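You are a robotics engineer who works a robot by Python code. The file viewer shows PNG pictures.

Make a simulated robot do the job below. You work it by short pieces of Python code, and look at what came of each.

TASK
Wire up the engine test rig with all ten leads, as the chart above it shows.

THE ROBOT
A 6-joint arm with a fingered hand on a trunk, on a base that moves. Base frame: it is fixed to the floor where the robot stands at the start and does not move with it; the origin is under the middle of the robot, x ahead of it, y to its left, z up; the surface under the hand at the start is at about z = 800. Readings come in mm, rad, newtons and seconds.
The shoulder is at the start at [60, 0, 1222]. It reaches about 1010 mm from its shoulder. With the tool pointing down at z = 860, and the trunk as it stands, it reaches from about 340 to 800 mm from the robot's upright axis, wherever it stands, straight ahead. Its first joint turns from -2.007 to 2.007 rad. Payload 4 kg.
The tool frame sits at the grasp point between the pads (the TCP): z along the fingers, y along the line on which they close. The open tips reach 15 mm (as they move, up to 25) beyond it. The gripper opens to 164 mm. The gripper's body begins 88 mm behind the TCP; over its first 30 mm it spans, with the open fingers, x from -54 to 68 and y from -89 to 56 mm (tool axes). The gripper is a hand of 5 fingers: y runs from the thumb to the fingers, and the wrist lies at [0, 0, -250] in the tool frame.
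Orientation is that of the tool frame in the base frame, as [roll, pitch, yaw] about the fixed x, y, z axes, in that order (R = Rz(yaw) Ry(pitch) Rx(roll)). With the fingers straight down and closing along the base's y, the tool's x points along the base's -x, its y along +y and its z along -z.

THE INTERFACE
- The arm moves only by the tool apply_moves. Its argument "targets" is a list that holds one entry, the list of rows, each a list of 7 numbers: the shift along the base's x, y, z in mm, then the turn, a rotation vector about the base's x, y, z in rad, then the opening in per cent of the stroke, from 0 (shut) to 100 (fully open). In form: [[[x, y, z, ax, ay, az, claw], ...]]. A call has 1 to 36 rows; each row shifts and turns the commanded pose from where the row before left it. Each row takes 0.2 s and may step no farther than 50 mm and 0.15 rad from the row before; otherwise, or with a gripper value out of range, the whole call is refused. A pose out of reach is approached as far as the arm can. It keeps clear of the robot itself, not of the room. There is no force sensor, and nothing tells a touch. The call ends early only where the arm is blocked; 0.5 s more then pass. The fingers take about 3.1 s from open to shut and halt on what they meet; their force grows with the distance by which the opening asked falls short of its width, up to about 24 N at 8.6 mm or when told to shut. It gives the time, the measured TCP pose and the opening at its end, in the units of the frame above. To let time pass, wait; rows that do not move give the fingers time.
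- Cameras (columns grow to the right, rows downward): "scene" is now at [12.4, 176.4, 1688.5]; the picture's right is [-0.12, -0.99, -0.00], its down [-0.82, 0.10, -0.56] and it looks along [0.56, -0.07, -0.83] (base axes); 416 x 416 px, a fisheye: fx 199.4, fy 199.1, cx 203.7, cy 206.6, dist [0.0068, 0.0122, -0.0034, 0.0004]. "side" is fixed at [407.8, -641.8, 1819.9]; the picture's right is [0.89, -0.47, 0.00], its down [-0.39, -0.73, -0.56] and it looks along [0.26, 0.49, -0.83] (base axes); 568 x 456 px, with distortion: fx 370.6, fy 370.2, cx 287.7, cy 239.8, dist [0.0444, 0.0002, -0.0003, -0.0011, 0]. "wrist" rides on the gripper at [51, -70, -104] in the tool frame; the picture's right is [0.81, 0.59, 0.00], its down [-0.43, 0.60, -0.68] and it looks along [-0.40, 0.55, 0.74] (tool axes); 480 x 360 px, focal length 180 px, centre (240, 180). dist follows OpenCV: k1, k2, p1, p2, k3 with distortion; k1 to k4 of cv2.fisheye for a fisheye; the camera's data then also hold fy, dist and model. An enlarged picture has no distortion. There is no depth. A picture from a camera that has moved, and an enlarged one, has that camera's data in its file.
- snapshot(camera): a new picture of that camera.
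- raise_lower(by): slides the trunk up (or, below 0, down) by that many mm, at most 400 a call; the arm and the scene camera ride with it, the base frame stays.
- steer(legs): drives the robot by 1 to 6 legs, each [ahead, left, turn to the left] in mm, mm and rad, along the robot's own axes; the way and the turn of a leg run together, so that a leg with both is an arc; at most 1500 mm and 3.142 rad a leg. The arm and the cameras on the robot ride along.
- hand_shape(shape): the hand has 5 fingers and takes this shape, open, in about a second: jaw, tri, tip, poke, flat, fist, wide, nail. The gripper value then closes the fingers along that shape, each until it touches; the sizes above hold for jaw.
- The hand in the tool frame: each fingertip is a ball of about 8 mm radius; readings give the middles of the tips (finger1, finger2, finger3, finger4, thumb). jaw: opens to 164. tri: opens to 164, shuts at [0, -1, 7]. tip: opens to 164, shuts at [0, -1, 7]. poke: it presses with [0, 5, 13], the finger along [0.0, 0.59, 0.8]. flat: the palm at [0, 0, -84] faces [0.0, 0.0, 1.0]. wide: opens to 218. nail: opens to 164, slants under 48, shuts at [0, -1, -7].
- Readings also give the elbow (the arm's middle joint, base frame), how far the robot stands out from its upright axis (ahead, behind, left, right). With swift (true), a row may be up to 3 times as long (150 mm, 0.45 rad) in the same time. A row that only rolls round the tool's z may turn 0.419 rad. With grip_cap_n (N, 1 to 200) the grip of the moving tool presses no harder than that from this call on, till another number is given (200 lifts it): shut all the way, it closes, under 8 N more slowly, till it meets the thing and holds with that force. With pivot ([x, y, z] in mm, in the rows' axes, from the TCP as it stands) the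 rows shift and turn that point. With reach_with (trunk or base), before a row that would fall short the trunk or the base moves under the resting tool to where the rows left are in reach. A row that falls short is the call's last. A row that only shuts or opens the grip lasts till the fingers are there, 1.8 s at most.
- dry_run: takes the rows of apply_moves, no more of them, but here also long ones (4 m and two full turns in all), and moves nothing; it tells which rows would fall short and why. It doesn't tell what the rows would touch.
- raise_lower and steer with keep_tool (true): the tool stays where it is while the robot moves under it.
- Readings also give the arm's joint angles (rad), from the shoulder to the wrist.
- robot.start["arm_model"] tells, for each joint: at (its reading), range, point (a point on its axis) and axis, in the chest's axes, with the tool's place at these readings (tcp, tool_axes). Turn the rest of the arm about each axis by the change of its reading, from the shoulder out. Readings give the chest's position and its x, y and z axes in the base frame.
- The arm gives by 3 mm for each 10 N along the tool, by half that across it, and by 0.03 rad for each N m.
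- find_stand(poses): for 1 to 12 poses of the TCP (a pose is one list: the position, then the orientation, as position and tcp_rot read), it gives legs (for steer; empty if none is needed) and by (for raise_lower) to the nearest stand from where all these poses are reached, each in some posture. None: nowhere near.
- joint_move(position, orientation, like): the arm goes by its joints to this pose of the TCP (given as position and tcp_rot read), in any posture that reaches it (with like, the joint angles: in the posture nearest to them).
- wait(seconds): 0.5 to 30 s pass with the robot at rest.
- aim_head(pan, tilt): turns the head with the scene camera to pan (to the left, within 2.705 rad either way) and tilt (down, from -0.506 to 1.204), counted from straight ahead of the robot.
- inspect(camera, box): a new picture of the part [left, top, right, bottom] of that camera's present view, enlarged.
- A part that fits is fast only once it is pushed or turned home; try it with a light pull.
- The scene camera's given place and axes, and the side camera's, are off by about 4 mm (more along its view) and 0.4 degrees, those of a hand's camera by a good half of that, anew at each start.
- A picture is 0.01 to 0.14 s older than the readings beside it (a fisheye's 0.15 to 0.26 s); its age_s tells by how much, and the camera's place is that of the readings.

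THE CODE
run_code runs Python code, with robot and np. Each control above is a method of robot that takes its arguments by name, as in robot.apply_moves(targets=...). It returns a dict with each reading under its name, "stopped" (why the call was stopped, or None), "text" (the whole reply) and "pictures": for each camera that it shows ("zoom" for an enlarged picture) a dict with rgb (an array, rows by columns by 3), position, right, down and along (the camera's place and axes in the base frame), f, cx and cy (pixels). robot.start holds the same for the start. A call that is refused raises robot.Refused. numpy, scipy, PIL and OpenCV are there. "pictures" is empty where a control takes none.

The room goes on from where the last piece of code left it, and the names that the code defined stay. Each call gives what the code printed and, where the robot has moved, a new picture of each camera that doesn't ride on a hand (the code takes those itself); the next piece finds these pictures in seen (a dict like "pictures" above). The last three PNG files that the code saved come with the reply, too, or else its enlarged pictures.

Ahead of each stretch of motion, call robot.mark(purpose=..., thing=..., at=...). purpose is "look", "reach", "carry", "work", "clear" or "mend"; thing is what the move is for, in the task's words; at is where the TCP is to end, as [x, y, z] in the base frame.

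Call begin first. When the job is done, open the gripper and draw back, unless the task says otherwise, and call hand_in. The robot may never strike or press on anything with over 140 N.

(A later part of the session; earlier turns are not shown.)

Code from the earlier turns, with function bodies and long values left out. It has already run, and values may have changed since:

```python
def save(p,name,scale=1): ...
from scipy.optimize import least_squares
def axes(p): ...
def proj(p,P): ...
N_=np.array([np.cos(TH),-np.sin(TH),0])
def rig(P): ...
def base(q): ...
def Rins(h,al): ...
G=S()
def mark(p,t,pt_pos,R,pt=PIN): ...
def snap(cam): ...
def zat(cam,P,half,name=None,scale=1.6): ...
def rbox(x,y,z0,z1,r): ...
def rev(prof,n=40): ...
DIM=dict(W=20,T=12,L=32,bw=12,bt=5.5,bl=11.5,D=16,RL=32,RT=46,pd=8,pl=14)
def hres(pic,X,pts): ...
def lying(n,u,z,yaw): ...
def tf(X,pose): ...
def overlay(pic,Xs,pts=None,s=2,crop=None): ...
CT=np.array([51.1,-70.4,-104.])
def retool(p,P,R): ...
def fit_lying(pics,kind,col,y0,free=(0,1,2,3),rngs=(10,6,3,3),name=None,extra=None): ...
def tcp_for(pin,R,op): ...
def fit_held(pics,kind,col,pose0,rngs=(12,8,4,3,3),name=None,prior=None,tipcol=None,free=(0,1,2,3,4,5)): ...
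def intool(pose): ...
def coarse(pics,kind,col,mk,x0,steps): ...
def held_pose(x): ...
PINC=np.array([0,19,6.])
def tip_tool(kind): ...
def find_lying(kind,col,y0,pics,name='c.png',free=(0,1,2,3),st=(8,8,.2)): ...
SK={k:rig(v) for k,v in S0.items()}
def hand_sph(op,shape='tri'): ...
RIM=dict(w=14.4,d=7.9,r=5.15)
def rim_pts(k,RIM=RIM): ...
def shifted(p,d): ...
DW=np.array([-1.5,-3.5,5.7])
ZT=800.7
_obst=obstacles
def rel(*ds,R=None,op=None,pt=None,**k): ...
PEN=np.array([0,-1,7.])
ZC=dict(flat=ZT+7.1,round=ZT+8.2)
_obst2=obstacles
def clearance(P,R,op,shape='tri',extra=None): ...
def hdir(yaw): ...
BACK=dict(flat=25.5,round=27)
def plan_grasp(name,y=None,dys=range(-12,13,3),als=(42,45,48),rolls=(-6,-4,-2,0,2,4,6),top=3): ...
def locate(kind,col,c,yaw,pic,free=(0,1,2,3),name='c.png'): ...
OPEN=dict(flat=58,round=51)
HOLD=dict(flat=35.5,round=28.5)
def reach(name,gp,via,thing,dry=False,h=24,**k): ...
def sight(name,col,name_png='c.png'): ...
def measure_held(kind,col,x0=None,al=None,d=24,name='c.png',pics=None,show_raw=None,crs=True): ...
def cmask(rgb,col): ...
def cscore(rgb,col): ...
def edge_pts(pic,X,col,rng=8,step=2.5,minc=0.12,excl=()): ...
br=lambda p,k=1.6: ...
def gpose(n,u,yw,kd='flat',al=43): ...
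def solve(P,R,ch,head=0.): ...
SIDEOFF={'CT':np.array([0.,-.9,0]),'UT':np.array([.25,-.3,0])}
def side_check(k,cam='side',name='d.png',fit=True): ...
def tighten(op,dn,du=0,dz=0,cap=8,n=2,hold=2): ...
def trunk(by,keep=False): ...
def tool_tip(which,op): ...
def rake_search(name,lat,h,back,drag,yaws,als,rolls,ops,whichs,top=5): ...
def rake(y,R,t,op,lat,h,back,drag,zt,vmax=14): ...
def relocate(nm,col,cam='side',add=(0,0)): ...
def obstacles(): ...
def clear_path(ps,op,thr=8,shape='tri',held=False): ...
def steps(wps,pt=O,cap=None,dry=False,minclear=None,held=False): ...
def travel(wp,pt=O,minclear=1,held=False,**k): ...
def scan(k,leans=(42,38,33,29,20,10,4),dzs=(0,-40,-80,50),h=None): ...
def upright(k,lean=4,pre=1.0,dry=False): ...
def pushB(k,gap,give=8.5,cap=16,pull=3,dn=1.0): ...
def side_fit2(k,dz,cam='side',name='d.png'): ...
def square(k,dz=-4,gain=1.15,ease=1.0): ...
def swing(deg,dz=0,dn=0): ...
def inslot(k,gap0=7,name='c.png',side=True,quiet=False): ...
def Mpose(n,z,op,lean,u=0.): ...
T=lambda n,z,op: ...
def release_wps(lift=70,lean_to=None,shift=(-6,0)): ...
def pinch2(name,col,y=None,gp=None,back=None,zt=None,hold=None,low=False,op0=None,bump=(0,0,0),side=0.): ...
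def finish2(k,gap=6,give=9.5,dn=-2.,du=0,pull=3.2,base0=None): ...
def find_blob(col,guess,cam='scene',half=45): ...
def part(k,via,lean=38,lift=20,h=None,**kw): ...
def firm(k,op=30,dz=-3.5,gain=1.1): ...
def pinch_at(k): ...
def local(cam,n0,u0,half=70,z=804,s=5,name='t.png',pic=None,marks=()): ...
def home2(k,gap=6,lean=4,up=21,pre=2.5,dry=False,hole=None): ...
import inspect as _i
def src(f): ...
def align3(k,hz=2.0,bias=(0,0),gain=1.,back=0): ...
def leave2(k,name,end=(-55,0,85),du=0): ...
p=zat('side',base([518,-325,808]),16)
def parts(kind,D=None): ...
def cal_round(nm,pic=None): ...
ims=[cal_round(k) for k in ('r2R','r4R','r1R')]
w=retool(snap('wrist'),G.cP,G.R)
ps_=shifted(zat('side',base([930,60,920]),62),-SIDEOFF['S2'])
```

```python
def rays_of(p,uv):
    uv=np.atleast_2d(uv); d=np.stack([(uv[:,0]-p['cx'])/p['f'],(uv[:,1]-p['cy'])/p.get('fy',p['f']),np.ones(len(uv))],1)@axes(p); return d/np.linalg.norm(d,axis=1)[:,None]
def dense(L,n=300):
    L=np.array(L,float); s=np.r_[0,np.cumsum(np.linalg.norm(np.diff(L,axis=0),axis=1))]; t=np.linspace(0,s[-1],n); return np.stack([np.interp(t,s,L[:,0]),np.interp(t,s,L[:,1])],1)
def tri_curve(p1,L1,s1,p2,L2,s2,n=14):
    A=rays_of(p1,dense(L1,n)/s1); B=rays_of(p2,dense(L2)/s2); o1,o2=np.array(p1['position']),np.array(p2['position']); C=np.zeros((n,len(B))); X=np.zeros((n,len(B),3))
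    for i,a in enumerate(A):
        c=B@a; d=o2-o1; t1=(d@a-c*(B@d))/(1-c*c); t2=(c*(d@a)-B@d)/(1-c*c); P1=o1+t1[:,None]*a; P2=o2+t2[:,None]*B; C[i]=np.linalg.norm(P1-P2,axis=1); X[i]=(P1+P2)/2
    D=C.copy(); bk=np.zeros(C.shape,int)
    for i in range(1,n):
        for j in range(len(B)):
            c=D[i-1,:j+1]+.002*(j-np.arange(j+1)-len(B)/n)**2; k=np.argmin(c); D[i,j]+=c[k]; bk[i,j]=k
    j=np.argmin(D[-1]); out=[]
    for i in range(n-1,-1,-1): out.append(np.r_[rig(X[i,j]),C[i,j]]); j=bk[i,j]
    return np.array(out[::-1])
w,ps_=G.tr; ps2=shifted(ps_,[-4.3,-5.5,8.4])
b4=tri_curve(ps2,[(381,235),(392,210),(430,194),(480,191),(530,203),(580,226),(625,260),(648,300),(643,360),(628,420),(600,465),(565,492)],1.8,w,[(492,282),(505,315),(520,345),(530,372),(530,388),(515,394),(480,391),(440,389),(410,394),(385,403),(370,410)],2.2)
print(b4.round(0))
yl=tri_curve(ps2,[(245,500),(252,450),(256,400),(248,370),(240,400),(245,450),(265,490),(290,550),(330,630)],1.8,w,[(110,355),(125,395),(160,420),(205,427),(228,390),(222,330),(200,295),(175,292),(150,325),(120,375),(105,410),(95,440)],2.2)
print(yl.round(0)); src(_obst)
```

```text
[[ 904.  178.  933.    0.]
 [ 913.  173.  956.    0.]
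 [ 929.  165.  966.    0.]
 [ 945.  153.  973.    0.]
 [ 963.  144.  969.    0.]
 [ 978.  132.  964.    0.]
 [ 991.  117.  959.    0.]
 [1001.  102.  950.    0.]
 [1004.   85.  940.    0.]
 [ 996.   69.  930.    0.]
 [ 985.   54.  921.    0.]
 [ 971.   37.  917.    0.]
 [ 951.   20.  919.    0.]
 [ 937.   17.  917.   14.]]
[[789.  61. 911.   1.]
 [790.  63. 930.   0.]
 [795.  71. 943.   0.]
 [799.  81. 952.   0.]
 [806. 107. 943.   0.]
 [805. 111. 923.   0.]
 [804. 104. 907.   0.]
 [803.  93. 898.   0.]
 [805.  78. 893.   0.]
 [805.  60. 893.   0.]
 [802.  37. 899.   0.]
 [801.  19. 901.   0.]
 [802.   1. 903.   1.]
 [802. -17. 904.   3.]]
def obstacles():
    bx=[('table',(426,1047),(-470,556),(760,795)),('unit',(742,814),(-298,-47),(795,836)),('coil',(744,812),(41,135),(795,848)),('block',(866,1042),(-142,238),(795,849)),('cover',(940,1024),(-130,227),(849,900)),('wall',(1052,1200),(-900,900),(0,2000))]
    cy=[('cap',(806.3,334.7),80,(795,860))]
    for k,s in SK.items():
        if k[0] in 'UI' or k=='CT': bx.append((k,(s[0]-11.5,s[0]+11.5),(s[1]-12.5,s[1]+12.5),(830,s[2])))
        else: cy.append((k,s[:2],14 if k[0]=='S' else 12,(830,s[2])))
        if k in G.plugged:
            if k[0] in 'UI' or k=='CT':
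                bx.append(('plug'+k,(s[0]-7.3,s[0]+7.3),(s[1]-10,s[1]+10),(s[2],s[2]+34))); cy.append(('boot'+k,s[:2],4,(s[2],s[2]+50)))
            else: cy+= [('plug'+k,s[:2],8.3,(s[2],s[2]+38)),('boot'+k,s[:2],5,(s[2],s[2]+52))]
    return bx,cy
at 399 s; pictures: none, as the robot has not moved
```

```python
def hd(psi): return -hdir(np.radians(psi))
def key_poses(k,psi,le,lp):
    h=hd(psi); H=SK[k]; out=[]
    R=Rins(h,le); out.append(('enter',tcp_for(base(H+[0,0,6+26]),R,34),R,30))
    R=Rins(h,lp); out.append(('open',tcp_for(base(H+[0,0,6+23])-h*18,R,40),R,40))
    out.append(('press',base(H+[0,0,19])-R@PEN,R,17)); out.append(('rel',base(H+[0,0,24])-R@PEN+h*2,R,32))
    return out
def evalk(k,plugged,psi,le=38,lp=10,dz=0,verbose=True):
    keep=dict(G.plugged); G.plugged={**keep,**{j:'x' for j in plugged}}; G.plugged.pop(k,None); c={}; mm=9; j6=9; qq=[]
    for nm,P,R,op in key_poses(k,psi,le,lp):
        for kk,d in clearance(P,R,op).items():
            if kk[1]!=k and d<c.get(kk,(99,))[0]: c[kk]=(d,nm)
        m,q=solve(P,R,G.chest+[0,0,dz]); mm=min(mm,m); j6=min(j6,abs(q[5])); qq.append(q[4:7].round(2))
    G.plugged=keep; cs=sorted(c.items(),key=lambda a:a[1][0]); mc=cs[0][1][0] if cs else 25
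    if verbose: print(k,plugged,'psi',psi,'lp',lp,'clear %.1f'%mc,['%s-%s %.0f %s'%(*a,*b) for a,b in cs[:3] if b[0]<6],'margin %.2f J6 %.2f'%(mm,j6),qq[0],qq[2])
    return mc,mm,j6
for k,pl in (('A',''),('B','A'),('D','A'),('B','AD'),('C','ABD'),('M','ABCD'),('M','AB'),('C','ABM'),('D','ABMC'),('A','M'),('B','MA')):
    rs=[(evalk(k,pl,psi,38,lp,verbose=False),psi,lp) for psi in (-45,-30,-15,0,15,30,45,60) for lp in (6,18)]
    rs.sort(key=lambda a:-(min(a[0][0],8)+min(a[0][1],.1)*100+min(a[0][2],.2)*30-abs(a[1]-10)*.01))
    for r_ in rs[:3]: evalk(k,pl,r_[1],38,r_[2])
    print()
```

```text
A  psi -30 lp 18 clear 8.7 [] margin 0.23 J6 1.08 [-0.75  1.08  1.69] [-0.32  1.17  1.32]
A  psi -30 lp 6 clear 8.7 [] margin 0.09 J6 1.08 [-0.75  1.08  1.69] [-0.1   1.32  1.16]
A  psi -45 lp 18 clear 12.0 [] margin 0.07 J6 1.32 [-0.68  1.34  1.8 ] [-0.32  1.32  1.56]

B A psi 30 lp 18 clear 8.6 [] margin 0.63 J6 0.19 [ 0.02  0.19 -0.03] [ 0.    0.78 -0.01]
B A psi 30 lp 6 clear 7.7 [] margin 0.29 J6 0.19 [ 0.02  0.19 -0.03] [ 0.    1.12 -0.01]
B A psi 45 lp 18 clear 6.7 [] margin 0.61 J6 0.32 [ 0.75  0.32 -1.01] [ 0.13  0.8  -0.38]

D A psi 15 lp 6 clear 10.2 [] margin 0.32 J6 0.38 [-0.88  0.38  1.24] [-0.04  1.09  0.4 ]
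D A psi 15 lp 18 clear 12.0 [] margin 0.62 J6 0.38 [-0.88  0.38  1.24] [-0.18  0.79  0.52]
D A psi 0 lp 6 clear 10.3 [] margin 0.30 J6 0.61 [-0.91  0.61  1.51] [-0.07  1.11  0.68]

B AD psi 30 lp 18 clear 8.6 [] margin 0.63 J6 0.19 [ 0.02  0.19 -0.03] [ 0.    0.78 -0.01]
B AD psi 45 lp 18 clear 6.7 [] margin 0.61 J6 0.32 [ 0.75  0.32 -1.01] [ 0.13  0.8  -0.38]
B AD psi 30 lp 6 clear 5.0 ['f1-bootD 5 press'] margin 0.29 J6 0.19 [ 0.02  0.19 -0.03] [ 0.    1.12 -0.01]

C ABD psi 15 lp 6 clear 10.0 [] margin 0.39 J6 0.31 [-0.93  0.31  1.23] [-0.04  1.02  0.33]
C ABD psi 15 lp 18 clear 12.0 [] margin 0.62 J6 0.31 [-0.93  0.31  1.23] [-0.16  0.72  0.44]
C ABD psi 0 lp 6 clear 10.3 [] margin 0.37 J6 0.53 [-0.97  0.53  1.53] [-0.07  1.04  0.61]

M ABCD psi 15 lp 18 clear -2.9 ['f3-bootB -3 open', 'f2-plugA -2 open', 'f2-bootA -2 rel'] margin 0.61 J6 0.35 [-0.8   0.35  1.1 ] [-0.15  0.8   0.44]
M ABCD psi -15 lp 18 clear -2.9 ['f2-bootA -3 open', 'f3-plugB -2 open', 'f3-bootB -2 rel'] margin 0.44 J6 0.80 [-0.85  0.8   1.62] [-0.3   0.97  1.08]
M ABCD psi 0 lp 18 clear -6.1 ['f2-bootA -6 open', 'f3-bootB -6 open', 'f2-plugA -4 open'] margin 0.54 J6 0.57 [-0.88  0.57  1.43] [-0.24  0.87  0.78]

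M AB psi 30 lp 18 clear 3.3 ['th-C 3 enter', 'f2-plugA 4 rel', 'f3-plugB 4 open'] margin 0.64 J6 0.20 [-0.21  0.2   0.26] [-0.02  0.77  0.07]
M AB psi 45 lp 6 clear 3.3 ['th-C 3 enter', 'f3-bootB 4 enter'] margin 0.30 J6 0.28 [ 0.67  0.28 -0.88] [ 0.03  1.11 -0.23]
M AB psi 45 lp 18 clear 3.3 ['th-C 3 enter', 'f3-bootB 4 enter'] margin 0.62 J6 0.28 [ 0.67  0.28 -0.88] [ 0.1   0.78 -0.3 ]

C ABM psi 45 lp 18 clear 6.7 [] margin 0.61 J6 0.25 [ 0.86  0.25 -1.09] [ 0.12  0.71 -0.33]
C ABM psi -30 lp 18 clear 2.5 ['f2-plugM 2 open', 'f2-bootM 4 open'] margin 0.41 J6 0.97 [-0.82  0.97  1.83] [-0.35  0.99  1.38]
C ABM psi -30 lp 6 clear 2.3 ['f2-bootB 2 rel', 'f2-plugB 4 rel', 'f2-plugM 4 open'] margin 0.30 J6 0.97 [-0.82  0.97  1.83] [-0.11  1.1   1.17]

D ABMC psi -45 lp 18 clear 6.7 [] margin 0.12 J6 1.21 [-0.69  1.29  1.92] [-0.34  1.21  1.65]
D ABMC psi 30 lp 18 clear 2.5 ['f3-plugM 2 open', 'f3-bootM 4 open'] margin 0.66 J6 0.20 [-0.46  0.2   0.57] [-0.05  0.75  0.16]
D ABMC psi 30 lp 6 clear 2.3 ['f3-bootA 2 rel', 'f3-plugA 4 rel', 'f3-plugM 4 open'] margin 0.33 J6 0.20 [-0.46  0.2   0.57] [-0.01  1.08  0.12]

A M psi -30 lp 18 clear 1.0 ['f3-bootM 1 enter', 'f3-plugM 3 enter'] margin 0.23 J6 1.08 [-0.75  1.08  1.69] [-0.32  1.17  1.32]
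A M psi -30 lp 6 clear 1.0 ['f3-bootM 1 enter', 'f3-plugM 3 enter'] margin 0.09 J6 1.08 [-0.75  1.08  1.69] [-0.1   1.32  1.16]
A M psi 15 lp 6 clear -0.9 ['th-D -1 enter', 'th-M -0 enter', 'th-plugM 2 press'] margin 0.20 J6 0.39 [-0.72  0.39  1.02] [-0.04  1.21  0.35]

B MA psi 45 lp 18 clear 1.4 ['f2-bootM 1 enter', 'f2-plugM 3 enter'] margin 0.61 J6 0.32 [ 0.75  0.32 -1.01] [ 0.13  0.8  -0.38]
B MA psi 45 lp 6 clear 1.1 ['f2-bootA 1 rel', 'f2-bootM 1 enter', 'f2-plugM 3 enter'] margin 0.28 J6 0.32 [ 0.75  0.32 -1.01] [ 0.03  1.12 -0.29]
B MA psi 30 lp 6 clear 1.0 ['f2-bootM 1 enter', 'f2-plugM 3 enter'] margin 0.29 J6 0.19 [ 0.02  0.19 -0.03] [ 0.    1.12 -0.01]
at 399 s; pictures: none, as the robot has not moved
```

```python
dzs=(-40,0,50,100,150,200)
def gm(n,u,yw,al=43):
    P,R=gpose(n,u,np.radians(yw),'round',al); o=[]
    for dz in dzs:
        m,q=solve(P,R,G.chest+[0,0,dz]); o.append('%.2f(%.2f)'%(m,q[5]))
    print((n,u,yw,al),' '.join(o))
for a in [(570,-310,-90),(536,522,90),(496,366,90),(483,479,90),(455,301,90),(553,221,90),(545,-110,-100),(560,-150,-112),(520,-120,-105),(520,-120,-118),(480,-120,-100),(640,410,148),(640,230,148)]: gm(*a)
print()
for k,psi in (('HT',0),('HT',-15),('HT',15),('HT',30),('S1',0),('S1',20),('S1',-20),('S2',0),('S3',0),('S4',0),('S4',-20),('A',15),('A',30),('B',30),('M',30),('C',45),('D',-45),('D',30)):
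    o=[]
    for dz in dzs:
        ms=[solve(P,R,G.chest+[0,0,dz]) for nm,P,R,op in key_poses(k,psi,42,18)]; o.append('%.2f(%.2f)'%(min(m for m,q in ms),ms[0][1][5]))
    print(k,psi,' '.join(o))
```

```text
(570, -310, -90, 43) 0.17(0.84) 0.18(0.82) 0.21(0.80) 0.25(0.80) 0.32(0.81) 0.40(0.82)
(536, 522, 90, 43) 0.59(0.49) 0.60(0.50) 0.62(0.52) 0.66(0.55) 0.72(0.59) 0.68(0.62)
(496, 366, 90, 43) 0.15(0.62) 0.16(0.64) 0.19(0.68) 0.24(0.74) 0.30(0.79) 0.38(0.83)
(483, 479, 90, 43) 0.37(0.48) 0.38(0.51) 0.40(0.56) 0.44(0.61) 0.50(0.67) 0.49(0.71)
(455, 301, 90, 43) -0.05(0.67) -0.05(0.69) -0.01(0.75) 0.04(0.82) 0.12(0.88) 0.21(0.94)
(553, 221, 90, 43) 0.12(0.84) 0.13(0.81) 0.16(0.80) 0.21(0.80) 0.27(0.81) 0.36(0.83)
(545, -110, -100, 43) 0.25(1.16) 0.26(1.09) 0.28(1.01) 0.33(0.94) 0.39(0.89) 0.47(0.85)
(560, -150, -112, 43) 0.20(1.21) 0.27(1.14) 0.35(1.07) 0.41(1.00) 0.47(0.95) 0.51(0.91)
(520, -120, -105, 43) 0.21(1.17) 0.22(1.09) 0.24(1.01) 0.29(0.93) 0.35(0.88) 0.43(0.84)
(520, -120, -118, 43) 0.16(1.25) 0.24(1.17) 0.33(1.08) 0.39(1.01) 0.46(0.95) 0.52(0.90)
(480, -120, -100, 43) 0.06(1.13) 0.06(1.04) 0.09(0.94) 0.14(0.87) 0.21(0.81) 0.30(0.77)
(640, 410, 148, 43) -0.10(1.52) -0.06(1.47) -0.01(1.43) 0.02(1.39) 0.05(1.37) 0.06(1.36)
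(640, 230, 148, 43) -0.10(1.51) -0.04(1.46) 0.02(1.40) 0.07(1.35) 0.11(1.31) 0.14(1.28)

HT 0 0.38(0.26) 0.36(0.25) 0.35(0.29) 0.31(0.37) 0.14(0.44) 0.04(0.52)
HT -15 0.46(0.51) 0.44(0.48) 0.44(0.47) 0.45(0.48) 0.39(0.51) 0.24(0.55)
HT 15 0.35(0.03) 0.33(-0.08) 0.32(-0.20) 0.34(-0.32) 0.37(-0.42) 0.43(-0.52)
HT 30 0.37(0.26) 0.36(0.25) 0.35(0.29) 0.30(0.36) 0.14(0.44) 0.03(0.52)
S1 0 0.15(0.50) 0.26(0.43) 0.36(0.36) 0.45(0.31) 0.52(0.27) 0.58(0.25)
S1 20 0.19(0.39) 0.29(0.32) 0.39(0.23) 0.48(0.15) 0.55(0.09) 0.61(0.06)
S1 -20 -0.02(0.80) 0.11(0.74) 0.23(0.68) 0.33(0.64) 0.40(0.60) 0.45(0.57)
S2 0 0.27(0.40) 0.36(0.33) 0.46(0.25) 0.54(0.19) 0.62(0.16) 0.68(0.15)
S3 0 0.31(0.34) 0.40(0.26) 0.50(0.17) 0.58(0.09) 0.66(0.05) 0.72(-0.08)
S4 0 0.31(0.34) 0.40(0.26) 0.50(0.17) 0.58(0.09) 0.66(0.05) 0.72(-0.09)
S4 -20 0.29(0.46) 0.37(0.40) 0.47(0.33) 0.55(0.28) 0.63(0.26) 0.69(0.25)
A 15 0.46(0.39) 0.54(0.34) 0.63(0.30) 0.71(0.28) 0.78(0.29) 0.66(0.31)
A 30 0.50(0.21) 0.57(0.14) 0.66(0.06) 0.75(-0.08) 0.82(-0.15) 0.88(-0.21)
B 30 0.55(0.17) 0.63(0.08) 0.70(-0.02) 0.71(-0.11) 0.74(-0.20) 0.78(-0.27)
M 30 0.56(0.18) 0.64(0.09) 0.67(0.05) 0.67(-0.12) 0.70(-0.21) 0.74(-0.28)
C 45 0.58(0.25) 0.56(0.21) 0.55(0.21) 0.54(0.26) 0.30(0.32) 0.17(0.39)
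D -45 0.05(1.37) 0.10(1.32) 0.15(1.26) 0.20(1.21) 0.24(1.17) 0.27(1.14)
D 30 0.58(0.18) 0.65(0.12) 0.64(0.10) 0.36(0.16) 0.68(-0.24) 0.73(-0.31)
at 399 s; pictures: none, as the robot has not moved
```

```python
def dense3(L,step=4):
    L=np.array(L,float)[:,:3]; s=np.r_[0,np.cumsum(np.linalg.norm(np.diff(L,axis=0),axis=1))]; t=np.arange(0,s[-1],step); return np.stack([np.interp(t,s,L[:,i]) for i in range(3)],1)
SOFT={'b4':dense3(b4)+[2.8,1.8,-2.5],'yl':dense3(yl)+[2.8,1.8,-2.5]}
def soft(P,R,op):
    nm,C,rad=hand_sph(op); Q=rig(C@R.T+P); out={}
    for k,L in SOFT.items():
        d=np.linalg.norm(Q[:,None]-L[None],axis=2).min(1)-rad-2
        for g in set(np.array(nm)[d<6]): out[g+'-'+k]=round(float(d[np.array(nm)==g].min()))
    return out
for k,pl in (('HT',''),('S1',''),('S3',['S1']),('S4',['S1','S3']),('S2',['S1','S3','S4'])):
    for psi in (-30,-15,0,15,30):
        for lp in ((6,18) if k=='HT' else (18,)):
            evalk(k,pl,psi,42,lp); s=[(nm,soft(P,R,op)) for nm,P,R,op in key_poses(k,psi,42,lp)]; print('      ',[x for x in s if x[1]])
```

```text
HT  psi -30 lp 6 clear 2.2 ['f3-plugCT 2 open', 'f3-bootCT 3 open'] margin 0.47 J6 0.70 [-1.15  0.7   1.98] [-0.09  0.93  0.87]
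       [('open', {'f3-yl': -1, 'f2-yl': 4}), ('press', {'f3-yl': -6, 'f2-yl': 2}), ('rel', {'f3-yl': -4, 'f2-yl': 4})]
HT  psi -30 lp 18 clear 3.0 ['f3-plugCT 3 open', 'f3-bootCT 3 open'] margin 0.57 J6 0.70 [-1.15  0.7   1.98] [-0.36  0.76  1.13]
       [('open', {'f3-yl': -7, 'f2-yl': 4}), ('press', {'f3-yl': -6, 'f2-yl': -1}), ('rel', {'f3-yl': -7, 'f2-yl': 2})]
HT  psi -15 lp 6 clear 7.4 [] margin 0.44 J6 0.48 [-1.36  0.48  1.93] [-0.07  0.91  0.59]
       [('open', {'f3-yl': -6}), ('press', {'f3-yl': -10, 'f2-yl': 5}), ('rel', {'f3-yl': -8})]
HT  psi -15 lp 18 clear 7.3 [] margin 0.44 J6 0.48 [-1.36  0.48  1.93] [-0.28  0.67  0.8 ]
       [('open', {'f3-yl': -6}), ('press', {'f3-yl': -7, 'f2-yl': 3}), ('rel', {'f3-yl': -6, 'f2-yl': 4})]
HT  psi 0 lp 6 clear 9.5 [] margin 0.36 J6 0.25 [-1.68  0.25  1.98] [-0.04  0.89  0.3 ]
       [('enter', {'f3-yl': 5}), ('open', {'f3-yl': -5}), ('press', {'f3-yl': -6}), ('rel', {'f3-yl': -5})]
HT  psi 0 lp 18 clear 9.5 [] margin 0.36 J6 0.25 [-1.68  0.25  1.98] [-0.16  0.61  0.42]
       [('enter', {'f3-yl': 5}), ('open', {'f3-yl': -5}), ('press', {'f3-yl': -8}), ('rel', {'f3-yl': -6})]
HT  psi 15 lp 6 clear 9.5 [] margin 0.33 J6 0.08 [ 0.03 -0.08 -0.03] [-0.    0.89  0.  ]
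       [('enter', {'f3-yl': -3}), ('open', {'f3-yl': -2}), ('press', {'f3-yl': -3}), ('rel', {'f3-yl': -1})]
HT  psi 15 lp 18 clear 9.5 [] margin 0.33 J6 0.08 [ 0.03 -0.08 -0.03] [-0.    0.58  0.  ]
       [('enter', {'f3-yl': -3}), ('open', {'f3-yl': -2}), ('press', {'f3-yl': -6}), ('rel', {'f3-yl': -4})]
HT  psi 30 lp 6 clear 9.5 [] margin 0.36 J6 0.25 [ 1.69  0.25 -1.98] [ 0.04  0.89 -0.29]
       [('enter', {'f3-yl': -8}), ('open', {'f3-yl': 0, 'f4-yl': 0}), ('press', {'f3-yl': 0, 'f4-yl': 1}), ('rel', {'f3-yl': 2, 'f4-yl': 1})]
HT  psi 30 lp 18 clear 9.5 [] margin 0.36 J6 0.25 [ 1.69  0.25 -1.98] [ 0.16  0.61 -0.42]
       [('enter', {'f3-yl': -8}), ('open', {'f3-yl': 0, 'f4-yl': -8}), ('press', {'f3-yl': -3, 'f4-yl': -4}), ('rel', {'f3-yl': -1, 'f4-yl': -5})]
S1  psi -30 lp 18 clear 3.8 ['f2-wall 4 rel', 'th-cover 5 enter', 'f4-bootI2 5 press'] margin -0.03 J6 0.92 [-0.79  0.92  1.41] [-0.24  1.47  0.88]
       []
S1  psi -15 lp 18 clear -8.9 ['f4-bootI2 -9 enter', 'f4-plugI2 1 enter', 'th-cover 5 enter'] margin 0.16 J6 0.66 [-0.77  0.66  1.21] [-0.18  1.25  0.64]
       []
S1  psi 0 lp 18 clear -8.2 ['th-bootI1 -8 enter', 'th-cover 5 enter', 'th-plugI1 5 enter'] margin 0.26 J6 0.43 [-0.61  0.43  0.84] [-0.1   1.15  0.34]
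       [('enter', {'th-b4': -10}), ('open', {'th-b4': -1}), ('press', {'th-b4': -1}), ('rel', {'th-b4': 1})]
S1  psi 15 lp 18 clear 4.7 ['th-cover 5 enter'] margin 0.29 J6 0.31 [-0.06  0.31  0.08] [-0.01  1.12  0.03]
       [('enter', {'f4-b4': 4}), ('open', {'th-b4': -4}), ('press', {'th-b4': -10}), ('rel', {'th-b4': -6})]
S1  psi 30 lp 18 clear 3.8 ['f3-wall 4 rel', 'th-cover 5 enter'] margin 0.27 J6 0.40 [ 0.55  0.4  -0.75] [ 0.09  1.14 -0.29]
       [('enter', {'f4-b4': -2}), ('open', {'th-b4': 5}), ('press', {'th-b4': 0}), ('rel', {'th-b4': 1})]
S3 ['S1'] psi -30 lp 18 clear 3.8 ['f2-wall 4 rel', 'th-cover 5 enter', 'f4-bootI4 5 press'] margin 0.29 J6 0.66 [-0.84  0.66  1.33] [-0.21  1.12  0.71]
       [('enter', {'th-b4': -7, 'f1-b4': 4}), ('open', {'f1-b4': -2}), ('press', {'f1-b4': -1}), ('rel', {'f1-b4': 1})]
S3 ['S1'] psi -15 lp 18 clear -8.9 ['f4-bootI4 -9 enter', 'f4-plugI4 1 enter', 'th-cover 5 enter'] margin 0.37 J6 0.42 [-0.73  0.42  1.  ] [-0.12  1.04  0.4 ]
       [('enter', {'th-b4': -4}), ('open', {'f1-b4': 4}), ('press', {'f1-b4': 2}), ('rel', {'f1-b4': 1})]
S3 ['S1'] psi 0 lp 18 clear -8.2 ['th-bootI3 -8 enter', 'th-cover 5 enter', 'th-plugI3 5 enter'] margin 0.40 J6 0.26 [-0.2   0.26  0.25] [-0.02  1.01  0.07]
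       []
S3 ['S1'] psi 15 lp 18 clear -8.8 ['f1-bootI2 -9 enter', 'f1-plugI2 1 enter', 'th-cover 5 enter'] margin 0.39 J6 0.33 [ 0.57  0.33 -0.75] [ 0.08  1.02 -0.26]
       []
S3 ['S1'] psi 30 lp 18 clear 3.8 ['f3-wall 4 rel', 'th-cover 5 enter', 'f1-bootI2 6 press'] margin 0.33 J6 0.55 [ 0.82  0.55 -1.21] [ 0.17  1.08 -0.58]
       []
S4 ['S1', 'S3'] psi -30 lp 18 clear -2.2 ['f1-bootS3 -2 open', 'f1-plugS3 3 press', 'f2-wall 4 rel'] margin 0.33 J6 0.55 [-0.82  0.55  1.21] [-0.17  1.08  0.58]
       []
S4 ['S1', 'S3'] psi -15 lp 18 clear 2.8 ['f1-plugS3 3 press', 'f1-bootS3 3 press', 'th-cover 5 enter'] margin 0.39 J6 0.33 [-0.57  0.33  0.75] [-0.08  1.02  0.26]
       [('enter', {'f1-b4': -1})]
S4 ['S1', 'S3'] psi 0 lp 18 clear -8.2 ['th-bootI4 -8 enter', 'th-cover 5 enter', 'th-plugI4 5 enter'] margin 0.40 J6 0.26 [ 0.2   0.26 -0.25] [ 0.02  1.01 -0.08]
       [('enter', {'f1-b4': -2})]
S4 ['S1', 'S3'] psi 15 lp 18 clear -8.8 ['f1-bootI3 -9 enter', 'f1-plugI3 1 enter', 'th-cover 5 enter'] margin 0.37 J6 0.42 [ 0.73  0.42 -1.  ] [ 0.13  1.04 -0.4 ]
       []
S4 ['S1', 'S3'] psi 30 lp 18 clear 3.8 ['f3-wall 4 rel', 'th-cover 5 enter', 'f1-bootI3 6 press'] margin 0.29 J6 0.66 [ 0.84  0.66 -1.33] [ 0.21  1.12 -0.71]
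       []
S2 ['S1', 'S3', 'S4'] psi -30 lp 18 clear -2.2 ['f1-bootS1 -2 open', 'f1-plugS1 3 press', 'f2-wall 4 rel'] margin 0.20 J6 0.78 [-0.83  0.78  1.39] [-0.23  1.21  0.82]
       [('enter', {'f2-b4': -7}), ('open', {'f2-b4': 4}), ('press', {'f3-b4': -2, 'f2-b4': -4}), ('rel', {'f2-b4': 3})]
S2 ['S1', 'S3', 'S4'] psi -15 lp 18 clear -8.9 ['f4-bootI3 -9 enter', 'f4-plugI3 1 enter', 'f1-plugS1 3 press'] margin 0.30 J6 0.53 [-0.78  0.53  1.14] [-0.16  1.11  0.53]
       [('enter', {'f1-b4': 0, 'f2-b4': -7}), ('open', {'f2-b4': 3}), ('press', {'f3-b4': -2, 'f2-b4': -3}), ('rel', {'f2-b4': 2})]
S2 ['S1', 'S3', 'S4'] psi 0 lp 18 clear -8.2 ['th-bootI2 -8 enter', 'th-cover 5 enter', 'th-plugI2 5 enter'] margin 0.36 J6 0.33 [-0.48  0.33  0.63] [-0.07  1.05  0.22]
       [('enter', {'f1-b4': -7, 'f2-b4': -4}), ('open', {'f2-b4': 0}), ('press', {'f3-b4': -3, 'f2-b4': -3}), ('rel', {'f3-b4': 6, 'f2-b4': -1})]
S2 ['S1', 'S3', 'S4'] psi 15 lp 18 clear -8.8 ['f1-bootI1 -9 enter', 'f1-plugI1 1 enter', 'f4-plugS3 3 press'] margin 0.37 J6 0.29 [ 0.28  0.29 -0.35] [ 0.04  1.04 -0.11]
       [('enter', {'f3-b4': 5, 'f1-b4': -4, 'f2-b4': 0}), ('open', {'f3-b4': 6, 'f1-b4': -9, 'f2-b4': -1}), ('press', {'f3-b4': -4, 'f1-b4': -8, 'f2-b4': -6}), ('rel', {'f3-b4': 5, 'f1-b4': -7, 'f2-b4': -3})]
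S2 ['S1', 'S3', 'S4'] psi 30 lp 18 clear -2.2 ['f4-bootS3 -2 open', 'f4-plugS3 3 press', 'f3-wall 4 rel'] margin 0.33 J6 0.46 [ 0.73  0.46 -1.03] [ 0.13  1.08 -0.43]
       [('enter', {'f3-b4': 3, 'f2-b4': 4}), ('open', {'f3-b4': 5, 'f1-b4': 5, 'f2-b4': -4}), ('press', {'f3-b4': -4, 'f1-b4': 1, 'f2-b4': -7}), ('rel', {'f3-b4': 4, 'f1-b4': 3, 'f2-b4': -5})]
at 399 s; pictures: none, as the robot has not moved
```

```python
G.thing='black lead for MID TOWER - COIL HT'
y=relocate('kR','dark'); print(G.lying['kR'])
for nm in ('r1R','r2R','r3R','r4R','r1L','r2L','r3L','r4L'): relocate(nm,'red')
y=relocate('kL','dark')
gp=plan_grasp('kR')
via=[((770,120,1015),.1),((670,-60,985),.45),((595,-235,900),.9)]
ps=reach('kR',gp,via,G.thing,dry=True); print(G.qs)
relocate('kR','dark');
```

```text
plug [ 569.58 -312.12  809.1 ] yaw deg -87.0 res 0.2 n 94
(np.float64(569.579979876769), np.float64(-312.1227288525279), np.float64(-1.5190998240225435), 'round')
  plug [ 534.3  -188.61  809.1 ] yaw deg -90.1 res 0.04 n 84
  plug [ 516.01 -344.62  809.1 ] yaw deg -88.3 res 0.04 n 99
  plug [ 476.29 -231.7   809.1 ] yaw deg -90.5 res 0.03 n 89
  plug [ 453.35 -409.89  809.1 ] yaw deg -90.0 res 0.09 n 105
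  plug [535.33 520.28 809.1 ] yaw deg 90.0 res 0.13 n 54
  plug [495.27 364.27 809.1 ] yaw deg 91.7 res 0.1 n 60
  plug [482.64 477.17 809.1 ] yaw deg 89.6 res 0.13 n 56
  plug [453.51 299.58 809.1 ] yaw deg 90.0 res 0.08 n 63
  plug [551.06 215.73 809.1 ] yaw deg 94.2 res 0.08 n 66
   5.9 (0, 42, 0, {})
   5.8 (0, 45, 0, {})
   5.6 (-3, 42, 0, {})
  rows 21 q end [ 0.35  0.27  2.42 -1.4   0.82 -0.61] min|J6| 0.49 max step 0.2
[[-0.32  0.3   1.81 -0.67  0.49  1.03]
 [-0.3   0.22  1.89 -0.6   0.51  0.89]
 [-0.26  0.13  1.97 -0.51  0.53  0.72]
 [-0.22  0.07  2.02 -0.42  0.57  0.53]
 [-0.18  0.02  2.05 -0.35  0.63  0.33]
 [-0.13 -0.01  2.08 -0.31  0.68  0.15]
 [-0.08 -0.03  2.11 -0.29  0.73 -0.01]
 [-0.03 -0.04  2.13 -0.3   0.77 -0.15]
 [ 0.01 -0.04  2.14 -0.32  0.81 -0.27]
 [ 0.05 -0.04  2.16 -0.35  0.85 -0.38]
 [ 0.08 -0.03  2.17 -0.4   0.87 -0.47]
 [ 0.1  -0.02  2.18 -0.46  0.89 -0.54]
 [ 0.11 -0.    2.2  -0.52  0.91 -0.61]
 [ 0.13  0.02  2.22 -0.6   0.91 -0.66]
 [ 0.14  0.04  2.25 -0.68  0.91 -0.69]
 [ 0.16  0.07  2.27 -0.78  0.9  -0.72]
 [ 0.19  0.1   2.31 -0.89  0.89 -0.73]
 [ 0.22  0.14  2.35 -1.02  0.87 -0.73]
 [ 0.28  0.19  2.39 -1.18  0.84 -0.69]
 [ 0.33  0.24  2.41 -1.32  0.82 -0.64]
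 [ 0.35  0.27  2.42 -1.4   0.82 -0.61]]
  plug [ 569.65 -312.06  809.1 ] yaw deg -87.0 res 0.2 n 94
at 399 s; pictures: c.png
```

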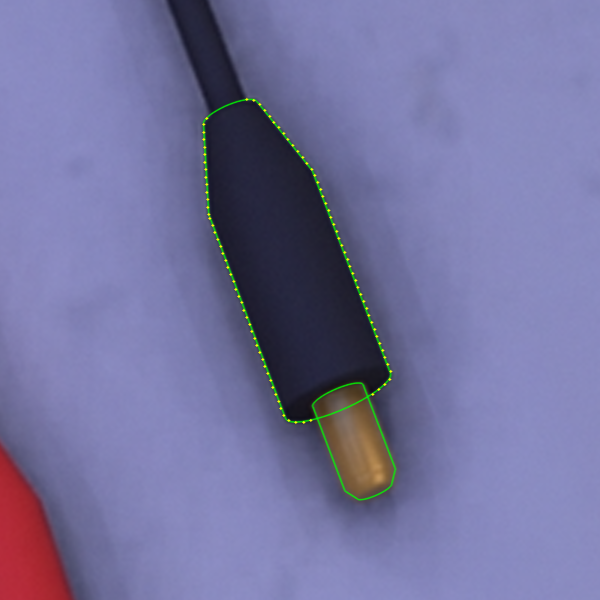

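```python
BACK['round']=24; gp=(0,42.5,0)
reach('kR',gp,via,G.thing)
y=sight('kR','dark'); print(y); plan_grasp('kR',y=(y[0],y[1],y[3],'round'))
```

```text
rows 21 q end [ 0.37  0.27  2.42 -1.4   0.81 -0.63] min|J6| 0.49 max step 0.2
  rows 21 q end [ 0.37  0.27  2.42 -1.4   0.81 -0.63] min|J6| 0.49 max step 0.2
t 403.6 stopped None | tcp rig [ 569.23 -301.41  858.1 ] meas-cmd [ 0.14 -0.18  1.39] rot [-6.7  1.6  4.5] w 51.1 q [ 0.36  0.27  2.42 -1.4   0.81 -0.63]
   tips [[107.5, -34.8, -7.0], [20.6, 26.8, 7.4], [-20.0, 27.2, 7.0], [-112.6, -36.0, -10.7], [-0.2, -33.9, 5.7]]
  plug [ 570.82 -308.56  808.28] yaw deg -87.0 res 0.1 n 149
[ 570.82 -308.56  808.28   -1.52]
   5.9 (0, 42, 0, {})
   5.8 (0, 45, 0, {})
   5.6 (-3, 42, 0, {})
at 404 s; pictures: scene, side, a.png, c.png
```

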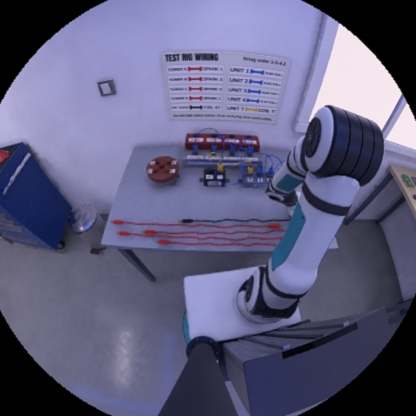

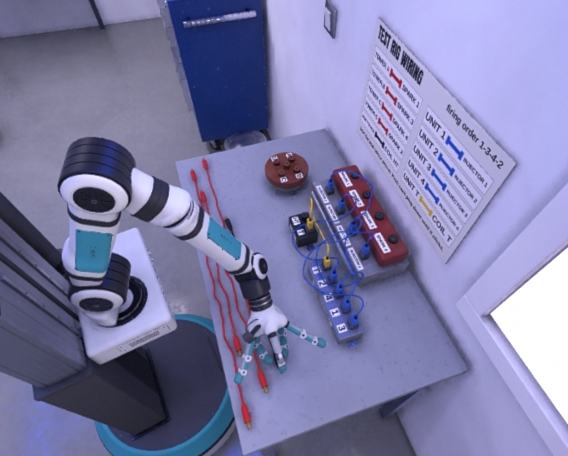

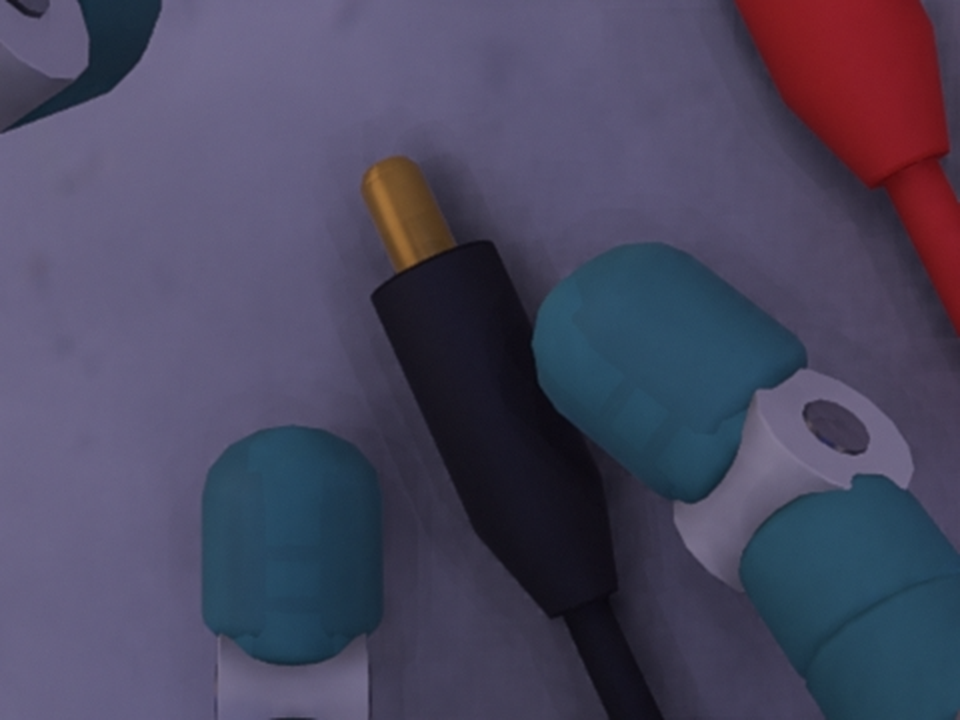

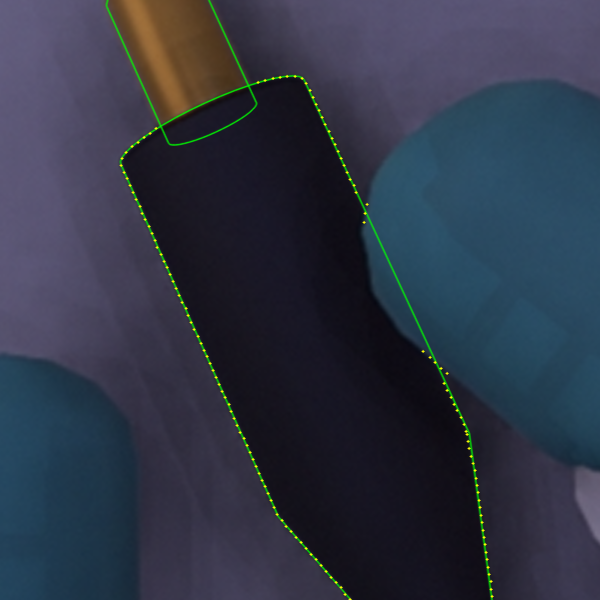

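```python
pinch2('kR','dark',gp=(0,42.5,0),back=23);
```

```text
near: {'f3-table': (-1.0, 0), 'f2-table': (-1.0, 0)}
t 405.8 stopped None | tcp rig [ 569.39 -293.39  826.8 ] meas-cmd [-0.71  1.24 -0.22] rot [-6.7  1.6  4.6] w 24.2 q [ 0.34  0.36  2.41 -1.46  0.81 -0.51]
   tips [[99.3, -31.9, 1.7], [14.1, 10.2, 3.7], [-14.1, 9.9, 3.7], [-91.9, -29.6, 4.1], [-0.2, -12.2, 1.7]]
  held: face [ 0.8  -0.01 23.93] alpha,lean,roll [43.45  1.08  0.  ] | pinch behind face 21.6 off axis [-0.39 -6.61 -0.  ] (np.float64(0.16), 181)
at 406 s; pictures: scene, side, a.png, c.png
```

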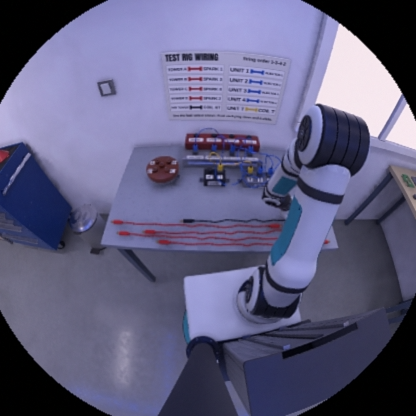

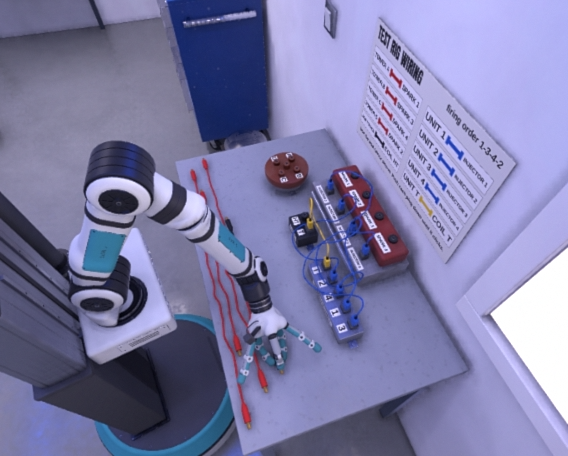

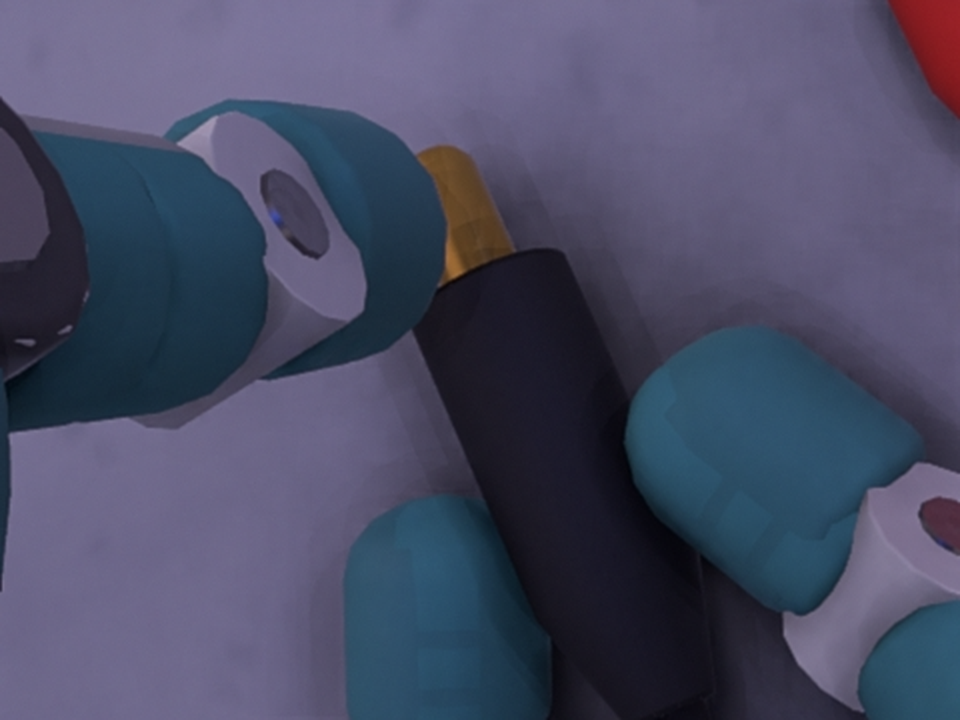

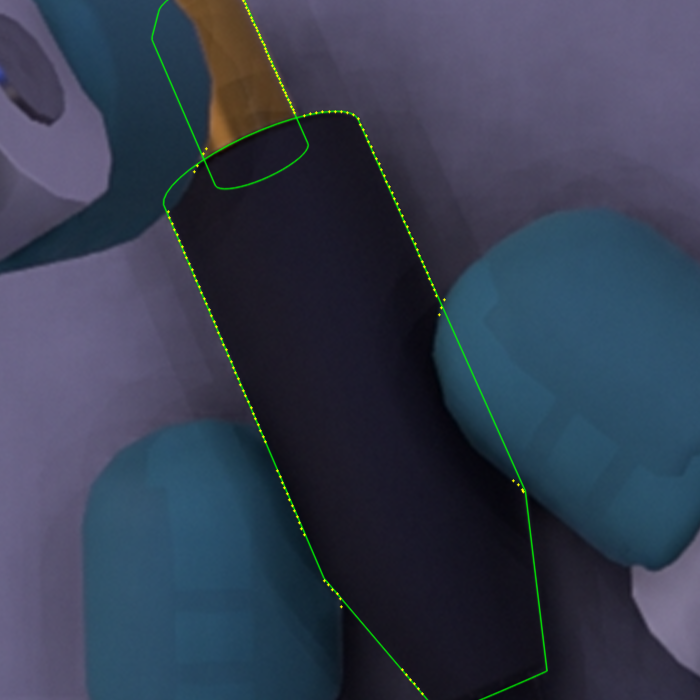

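```python
mark('carry',G.thing,base(SK['HT']),Rins(-N_,32),tip_tool('round'))
rel([0,0,1],[0,0,3],pt=PINC,vmax=2,ease=False)
pose=measure_held('round','dark',al=44,d=24,show_raw='a.png'); print(rig(pose[0]))
```

```text
t 406.9 stopped None | tcp rig [ 571.1  -295.25  830.6 ] meas-cmd [ 1.   -0.62 -0.42] rot [-6.7  1.6  4.6] w 29.5 q [ 0.34  0.35  2.41 -1.45  0.81 -0.52]
   tips [[110.6, -35.6, -10.1], [15.9, 21.8, 7.8], [-13.0, 23.1, 7.6], [-113.2, -36.6, -10.9], [0.6, -21.7, 6.2]]
  held: face [ 0.24  4.74 25.61] alpha,lean,roll [42.99 -0.29 -0.43] | pinch behind face 25.2 off axis [ 1.07  0.75 -0.  ] (np.float64(0.19), 244)
[ 570.7  -310.44  810.33]
at 407 s; pictures: scene, side, a.png, c.png
```

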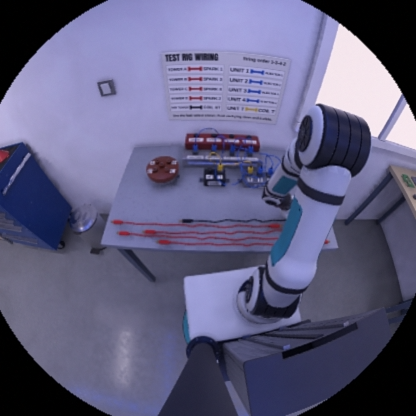

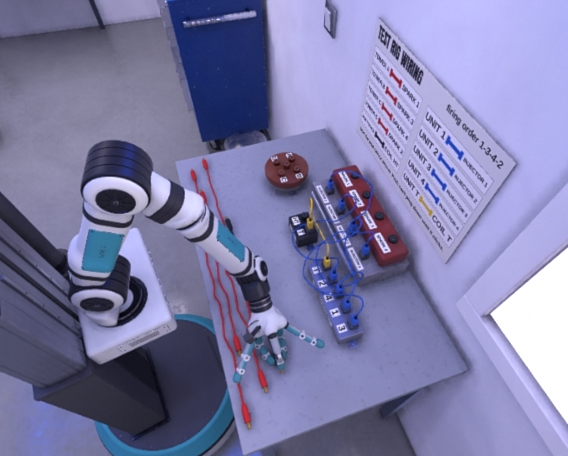

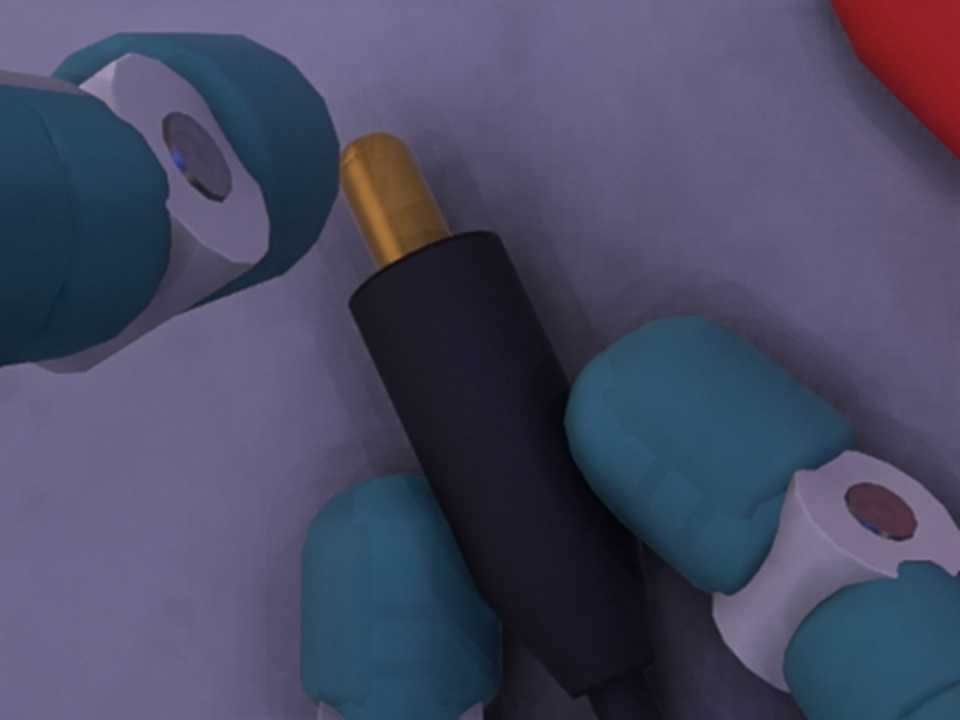

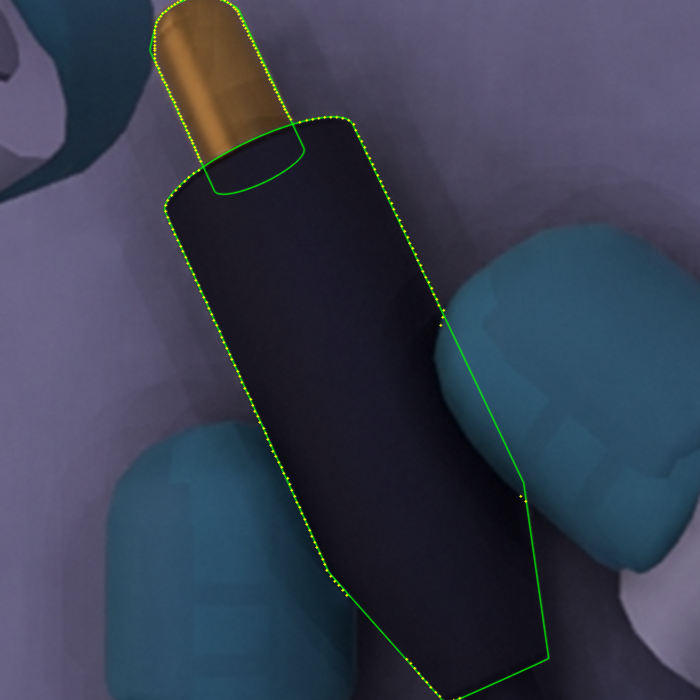

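```python
G.held=intool(held_pose(G.hx+[0,-1.2,-1.2,4,0,0]))
part('HT',[((590,-280,890),.12),((640,-120,950),.55),((700,60,945),.92)],lean=33,lift=22)
pose=measure_held('round','dark',x0=G.hx+[0,-1.2,-1.2,4,0,0],show_raw='a.png')
zat('side',base([700,60,880]),80,'s2.png');
```

```text
rows 18 q end [-0.16 -0.08  2.26 -0.34  0.53  0.43] min|J6| 0.53 max step 0.2
t 412.3 stopped None | tcp rig [690.73  61.75 980.5 ] meas-cmd [0.65 0.12 1.7 ] rot [-0.6  4.4  1.7] w 29.5 q [-0.16 -0.08  2.25 -0.33  0.53  0.42]
   tips [[113.2, -36.7, -11.8], [12.3, 17.7, 6.3], [-14.2, 17.8, 7.2], [-113.2, -36.6, -10.9], [0.6, -21.7, 6.2]]
  held: face [-0.64 -4.33 16.76] alpha,lean,roll [65.12 -2.17  0.25] | pinch behind face 24.2 off axis [-1.23  0.21  0.  ] (np.float64(0.17), 197)
at 414 s; pictures: scene, side, a.png, c.png, s2.png
```

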